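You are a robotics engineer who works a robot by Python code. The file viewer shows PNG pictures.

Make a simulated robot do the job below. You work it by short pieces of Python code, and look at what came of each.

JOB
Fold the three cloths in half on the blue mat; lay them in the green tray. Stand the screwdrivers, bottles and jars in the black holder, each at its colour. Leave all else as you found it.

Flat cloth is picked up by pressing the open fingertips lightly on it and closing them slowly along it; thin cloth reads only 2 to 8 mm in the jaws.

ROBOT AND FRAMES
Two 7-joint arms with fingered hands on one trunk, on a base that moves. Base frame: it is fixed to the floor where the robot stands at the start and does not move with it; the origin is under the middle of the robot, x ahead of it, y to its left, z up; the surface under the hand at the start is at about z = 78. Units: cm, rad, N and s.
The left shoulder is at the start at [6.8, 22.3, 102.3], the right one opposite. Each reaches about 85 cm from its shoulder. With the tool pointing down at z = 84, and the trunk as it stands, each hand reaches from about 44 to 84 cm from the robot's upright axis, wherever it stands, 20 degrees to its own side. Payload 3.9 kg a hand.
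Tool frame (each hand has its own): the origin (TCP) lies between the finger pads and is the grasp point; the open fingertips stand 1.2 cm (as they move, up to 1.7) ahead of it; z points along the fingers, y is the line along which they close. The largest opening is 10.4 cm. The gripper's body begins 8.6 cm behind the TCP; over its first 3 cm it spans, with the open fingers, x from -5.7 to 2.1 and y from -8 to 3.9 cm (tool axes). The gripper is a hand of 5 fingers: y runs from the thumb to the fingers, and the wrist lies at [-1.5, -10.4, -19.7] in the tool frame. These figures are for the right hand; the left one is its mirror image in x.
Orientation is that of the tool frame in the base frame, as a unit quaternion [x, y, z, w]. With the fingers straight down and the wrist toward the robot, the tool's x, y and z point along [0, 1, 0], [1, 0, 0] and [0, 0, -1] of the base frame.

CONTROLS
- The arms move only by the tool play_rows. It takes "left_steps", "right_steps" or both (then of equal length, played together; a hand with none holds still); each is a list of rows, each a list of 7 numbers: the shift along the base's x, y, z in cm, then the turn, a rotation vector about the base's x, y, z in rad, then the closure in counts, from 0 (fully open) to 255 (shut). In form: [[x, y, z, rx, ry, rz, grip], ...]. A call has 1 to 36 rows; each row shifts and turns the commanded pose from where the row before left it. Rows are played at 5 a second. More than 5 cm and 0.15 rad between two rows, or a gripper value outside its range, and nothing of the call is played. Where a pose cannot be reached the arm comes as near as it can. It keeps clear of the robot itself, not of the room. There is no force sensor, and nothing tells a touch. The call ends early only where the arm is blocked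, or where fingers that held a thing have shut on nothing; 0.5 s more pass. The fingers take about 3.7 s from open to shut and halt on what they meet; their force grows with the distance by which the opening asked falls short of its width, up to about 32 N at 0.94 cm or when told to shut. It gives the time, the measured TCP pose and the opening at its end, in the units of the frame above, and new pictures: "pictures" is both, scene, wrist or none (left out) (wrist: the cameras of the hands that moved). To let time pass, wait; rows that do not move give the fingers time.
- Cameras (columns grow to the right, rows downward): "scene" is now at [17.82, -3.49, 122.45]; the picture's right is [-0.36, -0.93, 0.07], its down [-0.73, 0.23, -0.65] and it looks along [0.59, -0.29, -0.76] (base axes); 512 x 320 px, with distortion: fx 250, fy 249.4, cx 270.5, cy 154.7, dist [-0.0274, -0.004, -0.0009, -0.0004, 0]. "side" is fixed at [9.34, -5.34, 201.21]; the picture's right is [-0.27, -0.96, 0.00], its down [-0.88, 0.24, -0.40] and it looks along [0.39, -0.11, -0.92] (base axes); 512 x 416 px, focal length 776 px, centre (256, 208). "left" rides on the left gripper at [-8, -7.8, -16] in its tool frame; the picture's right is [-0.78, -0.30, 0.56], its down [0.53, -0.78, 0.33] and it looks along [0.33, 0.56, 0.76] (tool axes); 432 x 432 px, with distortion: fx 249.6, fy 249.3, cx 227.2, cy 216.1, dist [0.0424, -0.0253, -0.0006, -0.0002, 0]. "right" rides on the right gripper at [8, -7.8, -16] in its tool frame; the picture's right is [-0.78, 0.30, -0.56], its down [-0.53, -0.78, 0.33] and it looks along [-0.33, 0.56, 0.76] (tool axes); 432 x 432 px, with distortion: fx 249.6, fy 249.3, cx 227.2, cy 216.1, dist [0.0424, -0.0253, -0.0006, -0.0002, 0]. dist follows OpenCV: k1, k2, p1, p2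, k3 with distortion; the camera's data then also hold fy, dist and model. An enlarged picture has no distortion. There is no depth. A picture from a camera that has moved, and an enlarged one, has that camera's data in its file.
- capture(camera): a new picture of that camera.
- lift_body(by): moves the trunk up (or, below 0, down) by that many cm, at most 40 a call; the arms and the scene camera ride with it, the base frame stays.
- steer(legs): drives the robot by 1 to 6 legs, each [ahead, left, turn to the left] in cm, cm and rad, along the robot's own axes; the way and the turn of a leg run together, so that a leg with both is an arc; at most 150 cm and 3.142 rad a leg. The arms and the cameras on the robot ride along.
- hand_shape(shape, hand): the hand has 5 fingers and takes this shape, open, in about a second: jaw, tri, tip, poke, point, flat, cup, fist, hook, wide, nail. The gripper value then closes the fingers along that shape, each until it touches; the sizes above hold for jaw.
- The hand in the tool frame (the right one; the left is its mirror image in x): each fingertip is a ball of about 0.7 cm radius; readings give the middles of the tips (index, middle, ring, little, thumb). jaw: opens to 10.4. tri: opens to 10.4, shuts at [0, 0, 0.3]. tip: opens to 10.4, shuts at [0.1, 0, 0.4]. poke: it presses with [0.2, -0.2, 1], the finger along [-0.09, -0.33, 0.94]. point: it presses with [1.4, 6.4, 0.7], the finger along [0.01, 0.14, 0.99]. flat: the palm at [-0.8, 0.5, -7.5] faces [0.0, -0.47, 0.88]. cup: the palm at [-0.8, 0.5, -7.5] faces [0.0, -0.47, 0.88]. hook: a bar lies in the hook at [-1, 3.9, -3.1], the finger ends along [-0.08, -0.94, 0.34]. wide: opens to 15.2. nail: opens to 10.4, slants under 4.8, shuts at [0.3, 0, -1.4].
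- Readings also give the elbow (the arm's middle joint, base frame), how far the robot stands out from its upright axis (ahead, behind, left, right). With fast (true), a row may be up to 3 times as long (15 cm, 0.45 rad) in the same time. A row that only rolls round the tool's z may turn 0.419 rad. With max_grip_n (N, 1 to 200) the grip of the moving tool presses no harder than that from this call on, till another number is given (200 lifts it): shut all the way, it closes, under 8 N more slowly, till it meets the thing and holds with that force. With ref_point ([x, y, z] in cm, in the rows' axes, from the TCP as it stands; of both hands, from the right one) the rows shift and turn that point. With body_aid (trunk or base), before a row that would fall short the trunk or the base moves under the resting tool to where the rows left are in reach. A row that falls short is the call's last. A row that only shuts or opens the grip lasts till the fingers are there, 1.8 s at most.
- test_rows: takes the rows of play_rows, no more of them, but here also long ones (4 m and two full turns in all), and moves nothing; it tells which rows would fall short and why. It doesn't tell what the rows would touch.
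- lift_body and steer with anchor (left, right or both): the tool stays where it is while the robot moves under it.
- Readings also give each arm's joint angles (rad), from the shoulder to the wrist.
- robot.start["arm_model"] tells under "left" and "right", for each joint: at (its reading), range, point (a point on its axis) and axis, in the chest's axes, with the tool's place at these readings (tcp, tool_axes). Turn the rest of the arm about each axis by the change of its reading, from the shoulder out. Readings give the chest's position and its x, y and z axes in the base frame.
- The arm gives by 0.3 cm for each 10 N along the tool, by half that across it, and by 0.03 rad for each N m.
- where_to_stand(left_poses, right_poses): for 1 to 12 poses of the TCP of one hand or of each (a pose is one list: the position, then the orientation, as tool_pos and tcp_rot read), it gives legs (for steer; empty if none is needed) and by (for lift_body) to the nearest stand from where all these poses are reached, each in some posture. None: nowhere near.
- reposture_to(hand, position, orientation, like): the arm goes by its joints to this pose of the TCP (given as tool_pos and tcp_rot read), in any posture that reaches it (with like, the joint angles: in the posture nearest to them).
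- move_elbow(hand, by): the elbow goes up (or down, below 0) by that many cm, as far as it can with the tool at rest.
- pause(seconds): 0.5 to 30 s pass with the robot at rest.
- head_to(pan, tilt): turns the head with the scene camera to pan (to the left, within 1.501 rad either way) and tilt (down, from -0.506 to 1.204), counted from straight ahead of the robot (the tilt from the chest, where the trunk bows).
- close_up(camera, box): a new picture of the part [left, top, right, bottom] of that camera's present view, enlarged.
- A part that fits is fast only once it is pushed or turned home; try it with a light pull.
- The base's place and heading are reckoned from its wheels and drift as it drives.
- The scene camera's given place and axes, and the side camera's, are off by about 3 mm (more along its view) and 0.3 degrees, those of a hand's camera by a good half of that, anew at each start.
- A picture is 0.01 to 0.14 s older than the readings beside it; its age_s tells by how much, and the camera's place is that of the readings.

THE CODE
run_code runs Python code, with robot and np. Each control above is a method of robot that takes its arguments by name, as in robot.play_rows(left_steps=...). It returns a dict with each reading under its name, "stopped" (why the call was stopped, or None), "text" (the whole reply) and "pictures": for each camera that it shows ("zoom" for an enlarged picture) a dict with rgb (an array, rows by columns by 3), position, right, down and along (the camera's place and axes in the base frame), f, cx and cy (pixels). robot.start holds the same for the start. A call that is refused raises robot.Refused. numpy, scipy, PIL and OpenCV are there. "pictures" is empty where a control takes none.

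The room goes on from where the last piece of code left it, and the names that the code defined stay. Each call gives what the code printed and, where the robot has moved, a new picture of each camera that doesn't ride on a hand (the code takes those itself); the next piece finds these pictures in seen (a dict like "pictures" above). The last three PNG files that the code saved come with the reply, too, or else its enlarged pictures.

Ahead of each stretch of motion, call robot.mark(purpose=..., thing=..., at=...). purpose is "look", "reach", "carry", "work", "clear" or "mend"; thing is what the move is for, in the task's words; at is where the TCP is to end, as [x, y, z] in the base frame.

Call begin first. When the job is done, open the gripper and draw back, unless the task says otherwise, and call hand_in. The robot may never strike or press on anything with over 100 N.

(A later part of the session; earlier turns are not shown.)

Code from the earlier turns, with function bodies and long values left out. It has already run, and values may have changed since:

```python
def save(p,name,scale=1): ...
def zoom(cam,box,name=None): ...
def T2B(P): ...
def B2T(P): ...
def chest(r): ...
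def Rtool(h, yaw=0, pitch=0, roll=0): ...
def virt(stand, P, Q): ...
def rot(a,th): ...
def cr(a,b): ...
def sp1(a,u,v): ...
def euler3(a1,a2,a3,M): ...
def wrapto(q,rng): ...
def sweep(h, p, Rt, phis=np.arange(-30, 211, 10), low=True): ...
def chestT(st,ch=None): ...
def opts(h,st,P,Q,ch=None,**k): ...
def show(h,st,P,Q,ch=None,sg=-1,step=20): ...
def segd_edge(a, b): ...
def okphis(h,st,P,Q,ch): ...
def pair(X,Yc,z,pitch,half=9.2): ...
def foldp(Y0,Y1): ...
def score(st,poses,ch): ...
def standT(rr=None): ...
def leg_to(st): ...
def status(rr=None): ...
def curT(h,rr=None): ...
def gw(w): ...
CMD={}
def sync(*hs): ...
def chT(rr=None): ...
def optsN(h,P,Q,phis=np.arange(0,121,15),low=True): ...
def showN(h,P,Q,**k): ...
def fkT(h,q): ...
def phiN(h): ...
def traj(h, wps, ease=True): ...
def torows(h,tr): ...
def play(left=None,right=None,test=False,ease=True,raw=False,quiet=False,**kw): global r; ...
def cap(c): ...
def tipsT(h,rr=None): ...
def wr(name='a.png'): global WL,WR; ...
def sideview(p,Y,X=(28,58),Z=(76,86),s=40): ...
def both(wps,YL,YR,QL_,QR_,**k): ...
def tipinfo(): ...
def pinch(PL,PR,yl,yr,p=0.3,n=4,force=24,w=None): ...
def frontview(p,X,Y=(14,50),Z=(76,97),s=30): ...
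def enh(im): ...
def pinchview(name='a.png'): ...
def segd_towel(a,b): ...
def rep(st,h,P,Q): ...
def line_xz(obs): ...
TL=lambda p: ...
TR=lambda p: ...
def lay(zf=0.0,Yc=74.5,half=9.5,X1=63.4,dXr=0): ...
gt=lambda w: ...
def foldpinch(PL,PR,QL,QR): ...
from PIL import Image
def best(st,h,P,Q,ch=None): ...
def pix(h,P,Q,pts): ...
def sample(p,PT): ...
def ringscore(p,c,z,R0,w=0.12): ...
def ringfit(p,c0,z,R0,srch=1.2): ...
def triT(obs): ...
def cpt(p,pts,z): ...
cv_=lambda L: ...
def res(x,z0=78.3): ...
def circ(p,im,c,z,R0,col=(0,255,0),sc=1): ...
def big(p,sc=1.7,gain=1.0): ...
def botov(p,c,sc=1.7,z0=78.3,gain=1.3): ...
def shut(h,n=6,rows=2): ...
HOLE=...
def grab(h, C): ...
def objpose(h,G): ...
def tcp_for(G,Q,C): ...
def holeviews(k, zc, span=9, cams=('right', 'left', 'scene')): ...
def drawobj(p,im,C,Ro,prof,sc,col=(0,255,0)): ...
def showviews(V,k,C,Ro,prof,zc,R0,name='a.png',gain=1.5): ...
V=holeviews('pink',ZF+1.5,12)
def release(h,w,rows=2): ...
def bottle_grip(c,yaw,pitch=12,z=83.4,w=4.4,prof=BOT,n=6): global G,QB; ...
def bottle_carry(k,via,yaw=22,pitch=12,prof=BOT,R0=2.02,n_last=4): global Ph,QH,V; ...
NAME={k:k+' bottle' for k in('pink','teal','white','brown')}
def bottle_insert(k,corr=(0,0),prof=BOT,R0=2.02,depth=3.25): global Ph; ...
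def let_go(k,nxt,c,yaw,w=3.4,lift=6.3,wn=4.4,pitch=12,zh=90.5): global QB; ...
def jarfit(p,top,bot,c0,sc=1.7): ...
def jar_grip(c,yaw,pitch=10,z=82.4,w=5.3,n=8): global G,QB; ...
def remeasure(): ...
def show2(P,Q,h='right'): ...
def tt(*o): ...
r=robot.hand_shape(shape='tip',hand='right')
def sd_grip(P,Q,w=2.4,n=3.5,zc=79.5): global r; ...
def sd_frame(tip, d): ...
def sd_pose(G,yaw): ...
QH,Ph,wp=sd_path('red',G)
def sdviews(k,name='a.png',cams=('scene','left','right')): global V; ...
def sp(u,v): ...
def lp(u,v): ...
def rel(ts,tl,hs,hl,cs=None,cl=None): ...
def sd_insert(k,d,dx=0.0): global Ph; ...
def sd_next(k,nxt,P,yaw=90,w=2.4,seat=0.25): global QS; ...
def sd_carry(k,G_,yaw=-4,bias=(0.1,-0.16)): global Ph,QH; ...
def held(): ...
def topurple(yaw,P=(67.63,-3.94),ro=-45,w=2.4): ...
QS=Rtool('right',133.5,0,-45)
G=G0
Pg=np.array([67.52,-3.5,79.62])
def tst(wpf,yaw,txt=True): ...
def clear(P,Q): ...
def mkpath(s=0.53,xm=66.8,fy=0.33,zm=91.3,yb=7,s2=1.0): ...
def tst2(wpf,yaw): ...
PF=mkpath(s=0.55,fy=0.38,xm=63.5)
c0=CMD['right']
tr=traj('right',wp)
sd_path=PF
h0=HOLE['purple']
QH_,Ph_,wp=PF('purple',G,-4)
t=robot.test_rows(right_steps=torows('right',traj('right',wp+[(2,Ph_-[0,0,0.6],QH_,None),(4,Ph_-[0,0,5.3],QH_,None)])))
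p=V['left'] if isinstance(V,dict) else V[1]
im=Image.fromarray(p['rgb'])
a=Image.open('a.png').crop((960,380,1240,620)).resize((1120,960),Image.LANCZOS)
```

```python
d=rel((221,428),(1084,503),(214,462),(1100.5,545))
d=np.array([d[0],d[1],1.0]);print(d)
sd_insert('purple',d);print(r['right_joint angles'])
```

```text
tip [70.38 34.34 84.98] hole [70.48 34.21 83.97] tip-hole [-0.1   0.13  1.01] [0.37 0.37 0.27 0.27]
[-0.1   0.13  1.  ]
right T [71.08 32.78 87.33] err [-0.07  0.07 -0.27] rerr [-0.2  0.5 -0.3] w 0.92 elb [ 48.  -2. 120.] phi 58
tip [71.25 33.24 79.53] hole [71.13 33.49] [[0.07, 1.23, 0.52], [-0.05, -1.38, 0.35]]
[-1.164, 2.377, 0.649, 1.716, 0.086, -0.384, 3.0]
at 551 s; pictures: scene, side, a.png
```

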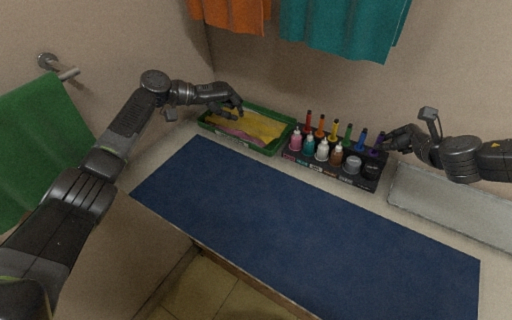

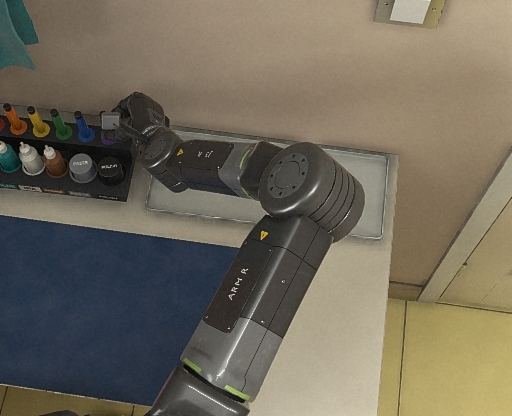

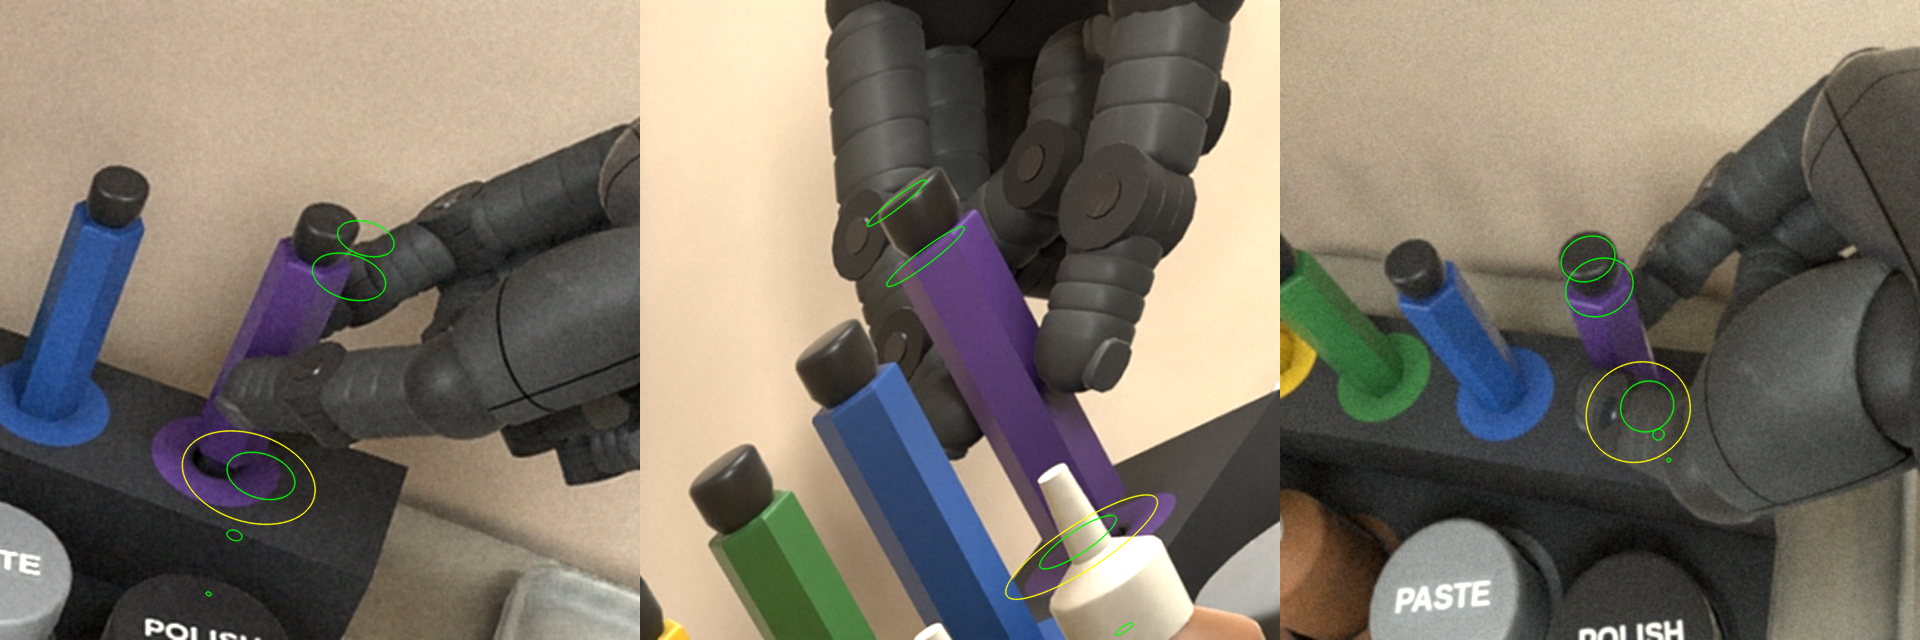

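```python
P0=CMD['right'][0]
for seat in(0.3,0.15):
    t=robot.test_rows(right_steps=torows('right',traj('right',[(1,P0-[0,0,seat],QH,None),(1,None,None,None),(4,P0+[-0.2,-3.3,2.8],QH,None),(8,[60,20,95],QH,None)])));print(seat,t['text'][:250])
PL,QL=CMD['left'];print(PL,r['left_joint angles'],B2T(r['left_elbow']))
t=robot.test_rows(left_steps=torows('left',traj('left',[(8,[52,64,94],QL,None)])));print(t['text'][:250])
for P in([52,64,94],[50,60,94]):
    print(P,[(o[0],round(o[2],2),o[3].round(0)) for o in optsN('left',P,QL,phis=np.arange(30,151,30))])
print(phiN('left'))
```

```text
0.3 every row is in reach
right fingertips at the last pose, as now bent (base frame): [[64.3, -5.7, 94.5], [60.6, -9.2, 98.0], [59.7, -10.5, 97.4], [59.0, -11.6, 97.0], [61.8, -4.6, 94.6]]
0.15 every row is in reach
right fingertips at the last pose, as now bent (base frame): [[64.3, -5.7, 94.5], [60.6, -9.2, 98.0], [59.7, -10.5, 97.4], [59.0, -11.6, 97.0], [61.8, -4.6, 94.6]]
[60.  71.  89.5] [1.042, 0.522, -0.552, 0.939, 1.801, -1.161, -1.197] [18.53 74.25 98.2 ]
every row is in reach
left fingertips at the last pose, as now bent (base frame): [[73.5, 37.0, 94.1], [72.9, 40.7, 97.8], [74.1, 42.0, 98.4], [74.9, 42.8, 98.9], [72.9, 38.5, 93.2]]
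[52, 64, 94] [(np.int64(30), np.float64(0.73), array([13., 72., 91.])), (np.int64(30), np.float64(0.62), array([13., 72., 91.])), (np.int64(60), np.float64(0.91), array([ 9., 79., 99.])), (np.int64(60), np.float64(0.66), array([ 9., 79., 99.])), (np.int64(90), np.float64(0.41), array([  9.,  82., 110.])), (np.int64(90), np.float64(0.91), array([  9.,  82., 110.])), (np.int64(120), np.float64(0.06), array([ 12.,  81., 120.])), (np.int64(120), np.float64(0.19), array([ 12.,  81., 120.]))]
[50, 60, 94] [(np.int64(30), np.float64(0.74), array([11., 71., 90.])), (np.int64(30), np.float64(0.5), array([11., 71., 90.])), (np.int64(60), np.float64(0.74), array([ 8., 79., 98.])), (np.int64(60), np.float64(0.51), array([ 8., 79., 98.])), (np.int64(90), np.float64(0.58), array([  8.,  83., 109.])), (np.int64(90), np.float64(0.74), array([  8.,  83., 109.])), (np.int64(120), np.float64(0.16), array([ 12.,  81., 121.])), (np.int64(120), np.float64(0.16), array([ 12.,  81., 121.]))]
42
at 551 s; pictures: scene, side
```

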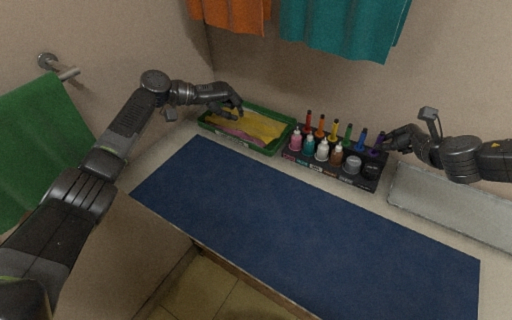

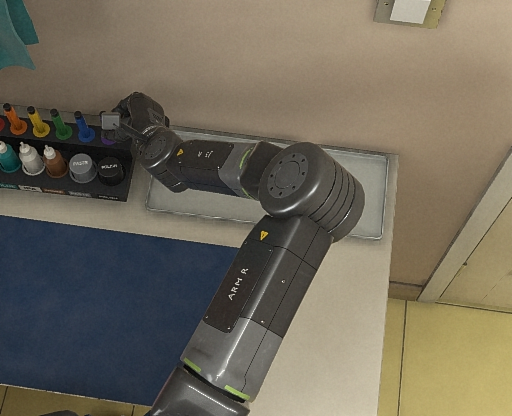

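```python
P0=CMD['right'][0]-[0,0,0.25]
play(right=[(1,P0,QH,255)])
PE=np.array([60,20,95.])
robot.mark(purpose="clear",thing=NAME['purple'],at=list(T2B(PE)))
release('right',gt(2.7))
play(right=[(4,P0+[-0.2,-3.3,2.8],QH,gt(2.7)),(8,PE,QH,gt(6))])
save(big(zoom('scene',[275,95,395,180]),1.8,1.3),'a.png')
save(big(zoom('side',[0,85,160,215]),1.8,1.3),'b.png')
```

```text
right T [71.08 32.75 87.22] err [-0.08  0.04 -0.13] rerr [-0.2  0.5 -0.3] w 0.92 elb [ 48.  -2. 120.] phi 58
right T [71.08 32.75 87.24] err [-0.08  0.04 -0.11] rerr [-0.2  0.5 -0.3] w 2.94 elb [ 48.  -2. 120.] phi 58
right T [59.98 20.09 94.74] err [-0.02  0.09 -0.26] rerr [-0.2  0.5 -0.3] w 6.27 elb [ 35. -17. 122.] phi 84
at 556 s; pictures: scene, side, a.png, b.png
```

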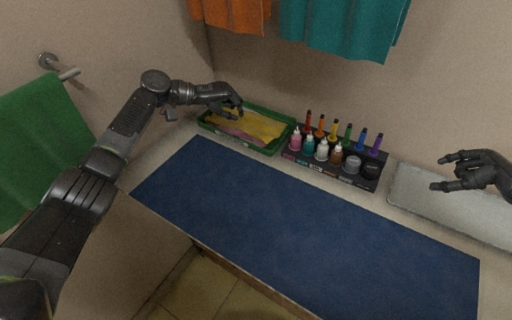

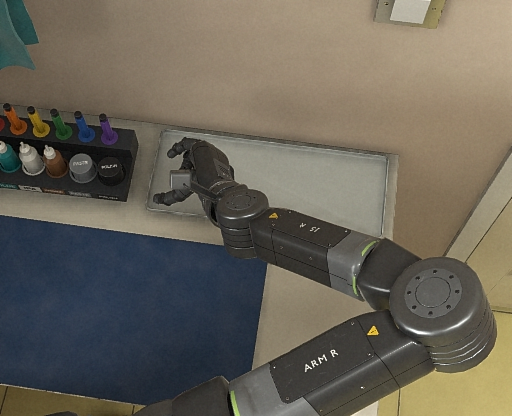

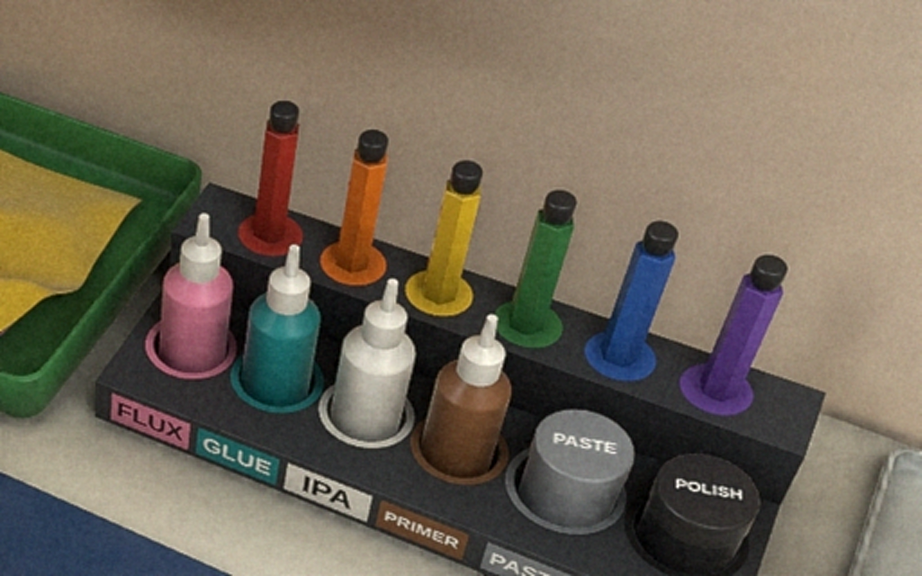

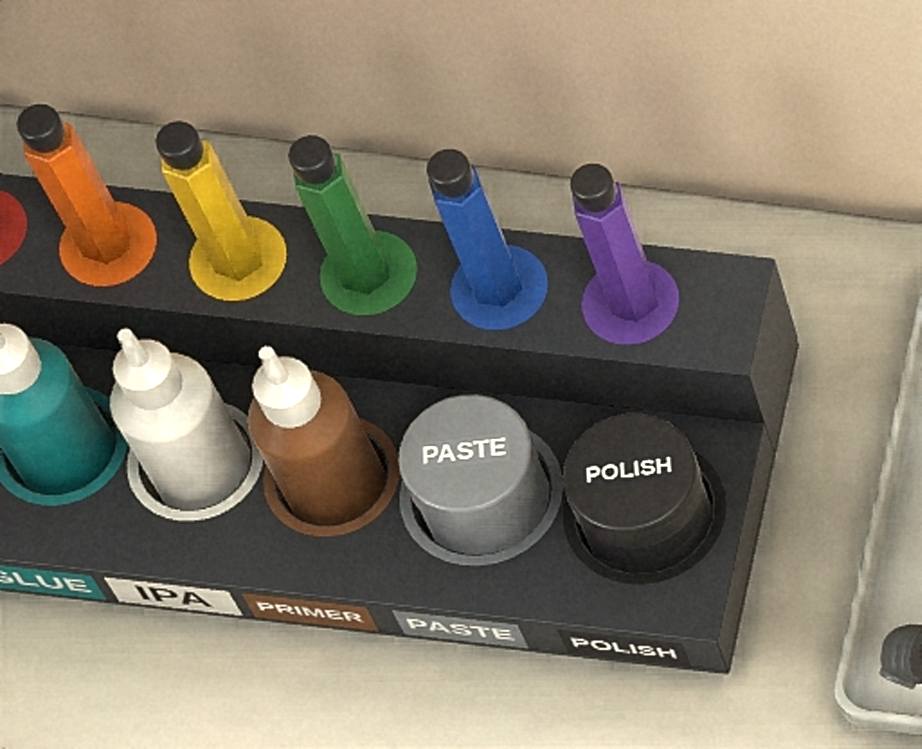

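```python
for P,Q in(([55,62,96],QL),([54,60,96],Rtool('left',-35,30,0)),([54,56,96],Rtool('left',-25,30,0)),([55,64,97],Rtool('left',-30,35,0))):
    print(P,'tips',(np.array(P)+Q.apply([[0,6,.3],[0,-6,.3]])).round(0).tolist(),sorted(set([(int(o[0]),tuple(o[3].round(0).tolist())) for o in optsN('left',P,Q,phis=np.arange(30,91,20))])))
save(big(zoom('scene',[185,85,305,165]),1.8,1.3),'a.png')
```

```text
[55, 62, 96] tips [[59.0, 58.0, 99.0], [51.0, 65.0, 93.0]] [(30, (16.0, 72.0, 93.0)), (50, (14.0, 77.0, 97.0)), (70, (12.0, 80.0, 104.0)), (90, (12.0, 82.0, 111.0))]
[54, 60, 96] tips [[58.0, 57.0, 99.0], [50.0, 63.0, 93.0]] [(30, (14.0, 71.0, 91.0)), (50, (12.0, 77.0, 96.0)), (70, (11.0, 80.0, 103.0)), (90, (11.0, 82.0, 111.0))]
[54, 56, 96] tips [[59.0, 54.0, 99.0], [49.0, 58.0, 93.0]] [(30, (14.0, 69.0, 89.0)), (50, (12.0, 75.0, 95.0)), (70, (12.0, 80.0, 102.0)), (90, (12.0, 82.0, 110.0))]
[55, 64, 97] tips [[59.0, 61.0, 100.0], [51.0, 66.0, 93.0]] [(30, (13.0, 72.0, 91.0)), (50, (10.0, 77.0, 96.0)), (70, (9.0, 81.0, 103.0)), (90, (9.0, 82.0, 110.0))]
at 556 s; pictures: a.png
```

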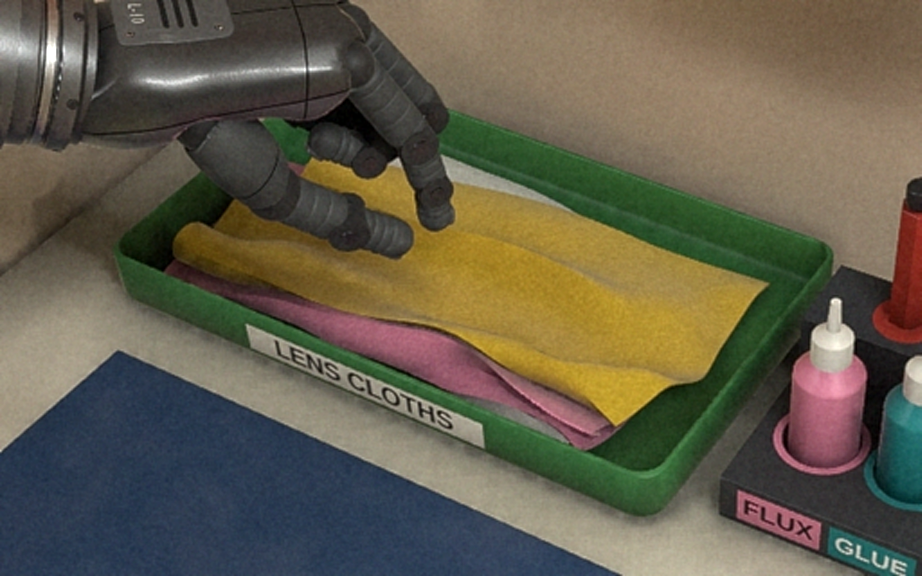

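```python
PLe=np.array([55,59,96.]);PRe=np.array([55,17,96.5])
robot.mark(purpose="clear",thing="green tray and black holder",at=list(T2B(PLe)))
play(left=[(10,PLe,QL,0)],right=[(10,PRe,QH,0)])
save(big(zoom('scene',[185,85,305,165]),1.8,1.3),'a.png')
save(big(zoom('scene',[275,95,405,200]),1.8,1.3),'b.png')
print(r['left_width'],r['right_width'])
```

```text
left T [55.04 59.   95.93] err [ 0.04  0.   -0.07] rerr [-0.2  0.   0.1] w 9.83 elb [14. 76. 96.] phi 48
right T [54.93 17.08 96.31] err [-0.07  0.08 -0.19] rerr [-0.1  0.3 -0.3] w 9.5 elb [ 30. -19. 125.] phi 74
9.83 9.5
at 561 s; pictures: scene, side, a.png, b.png
```

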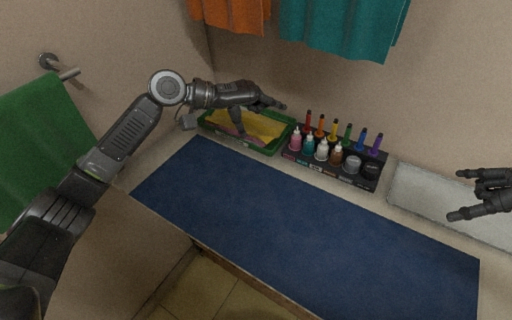

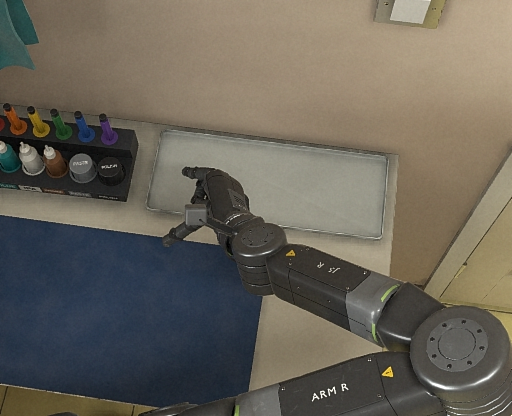

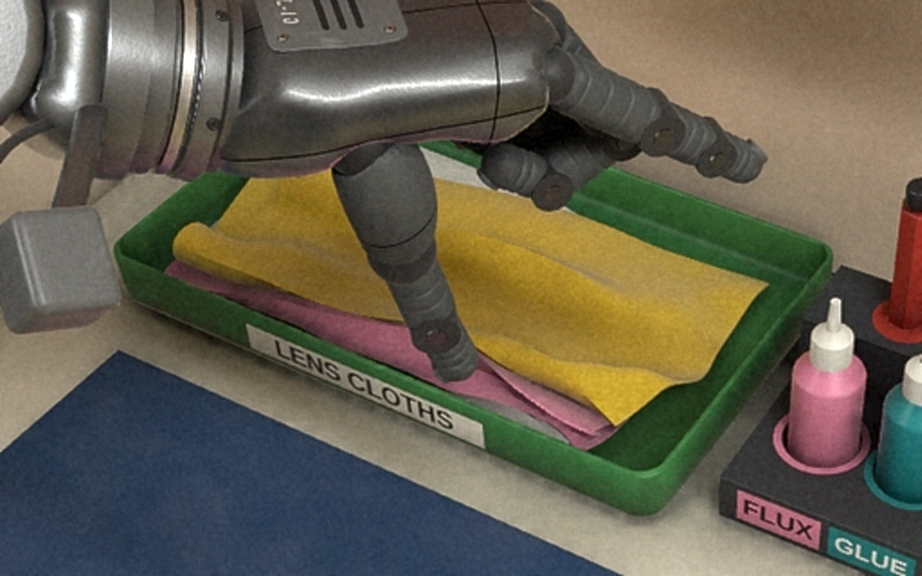

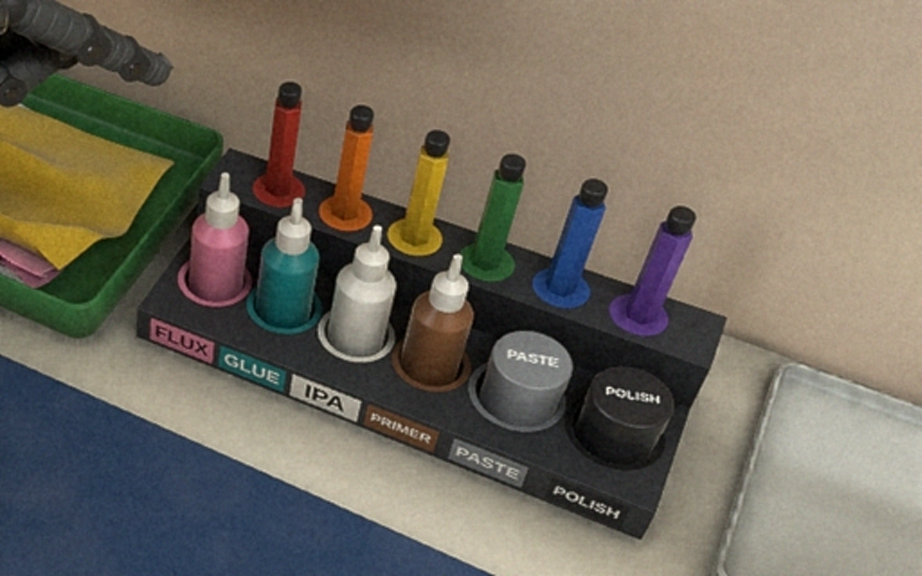

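Request:
hand_in()

```text
Handed in.
```

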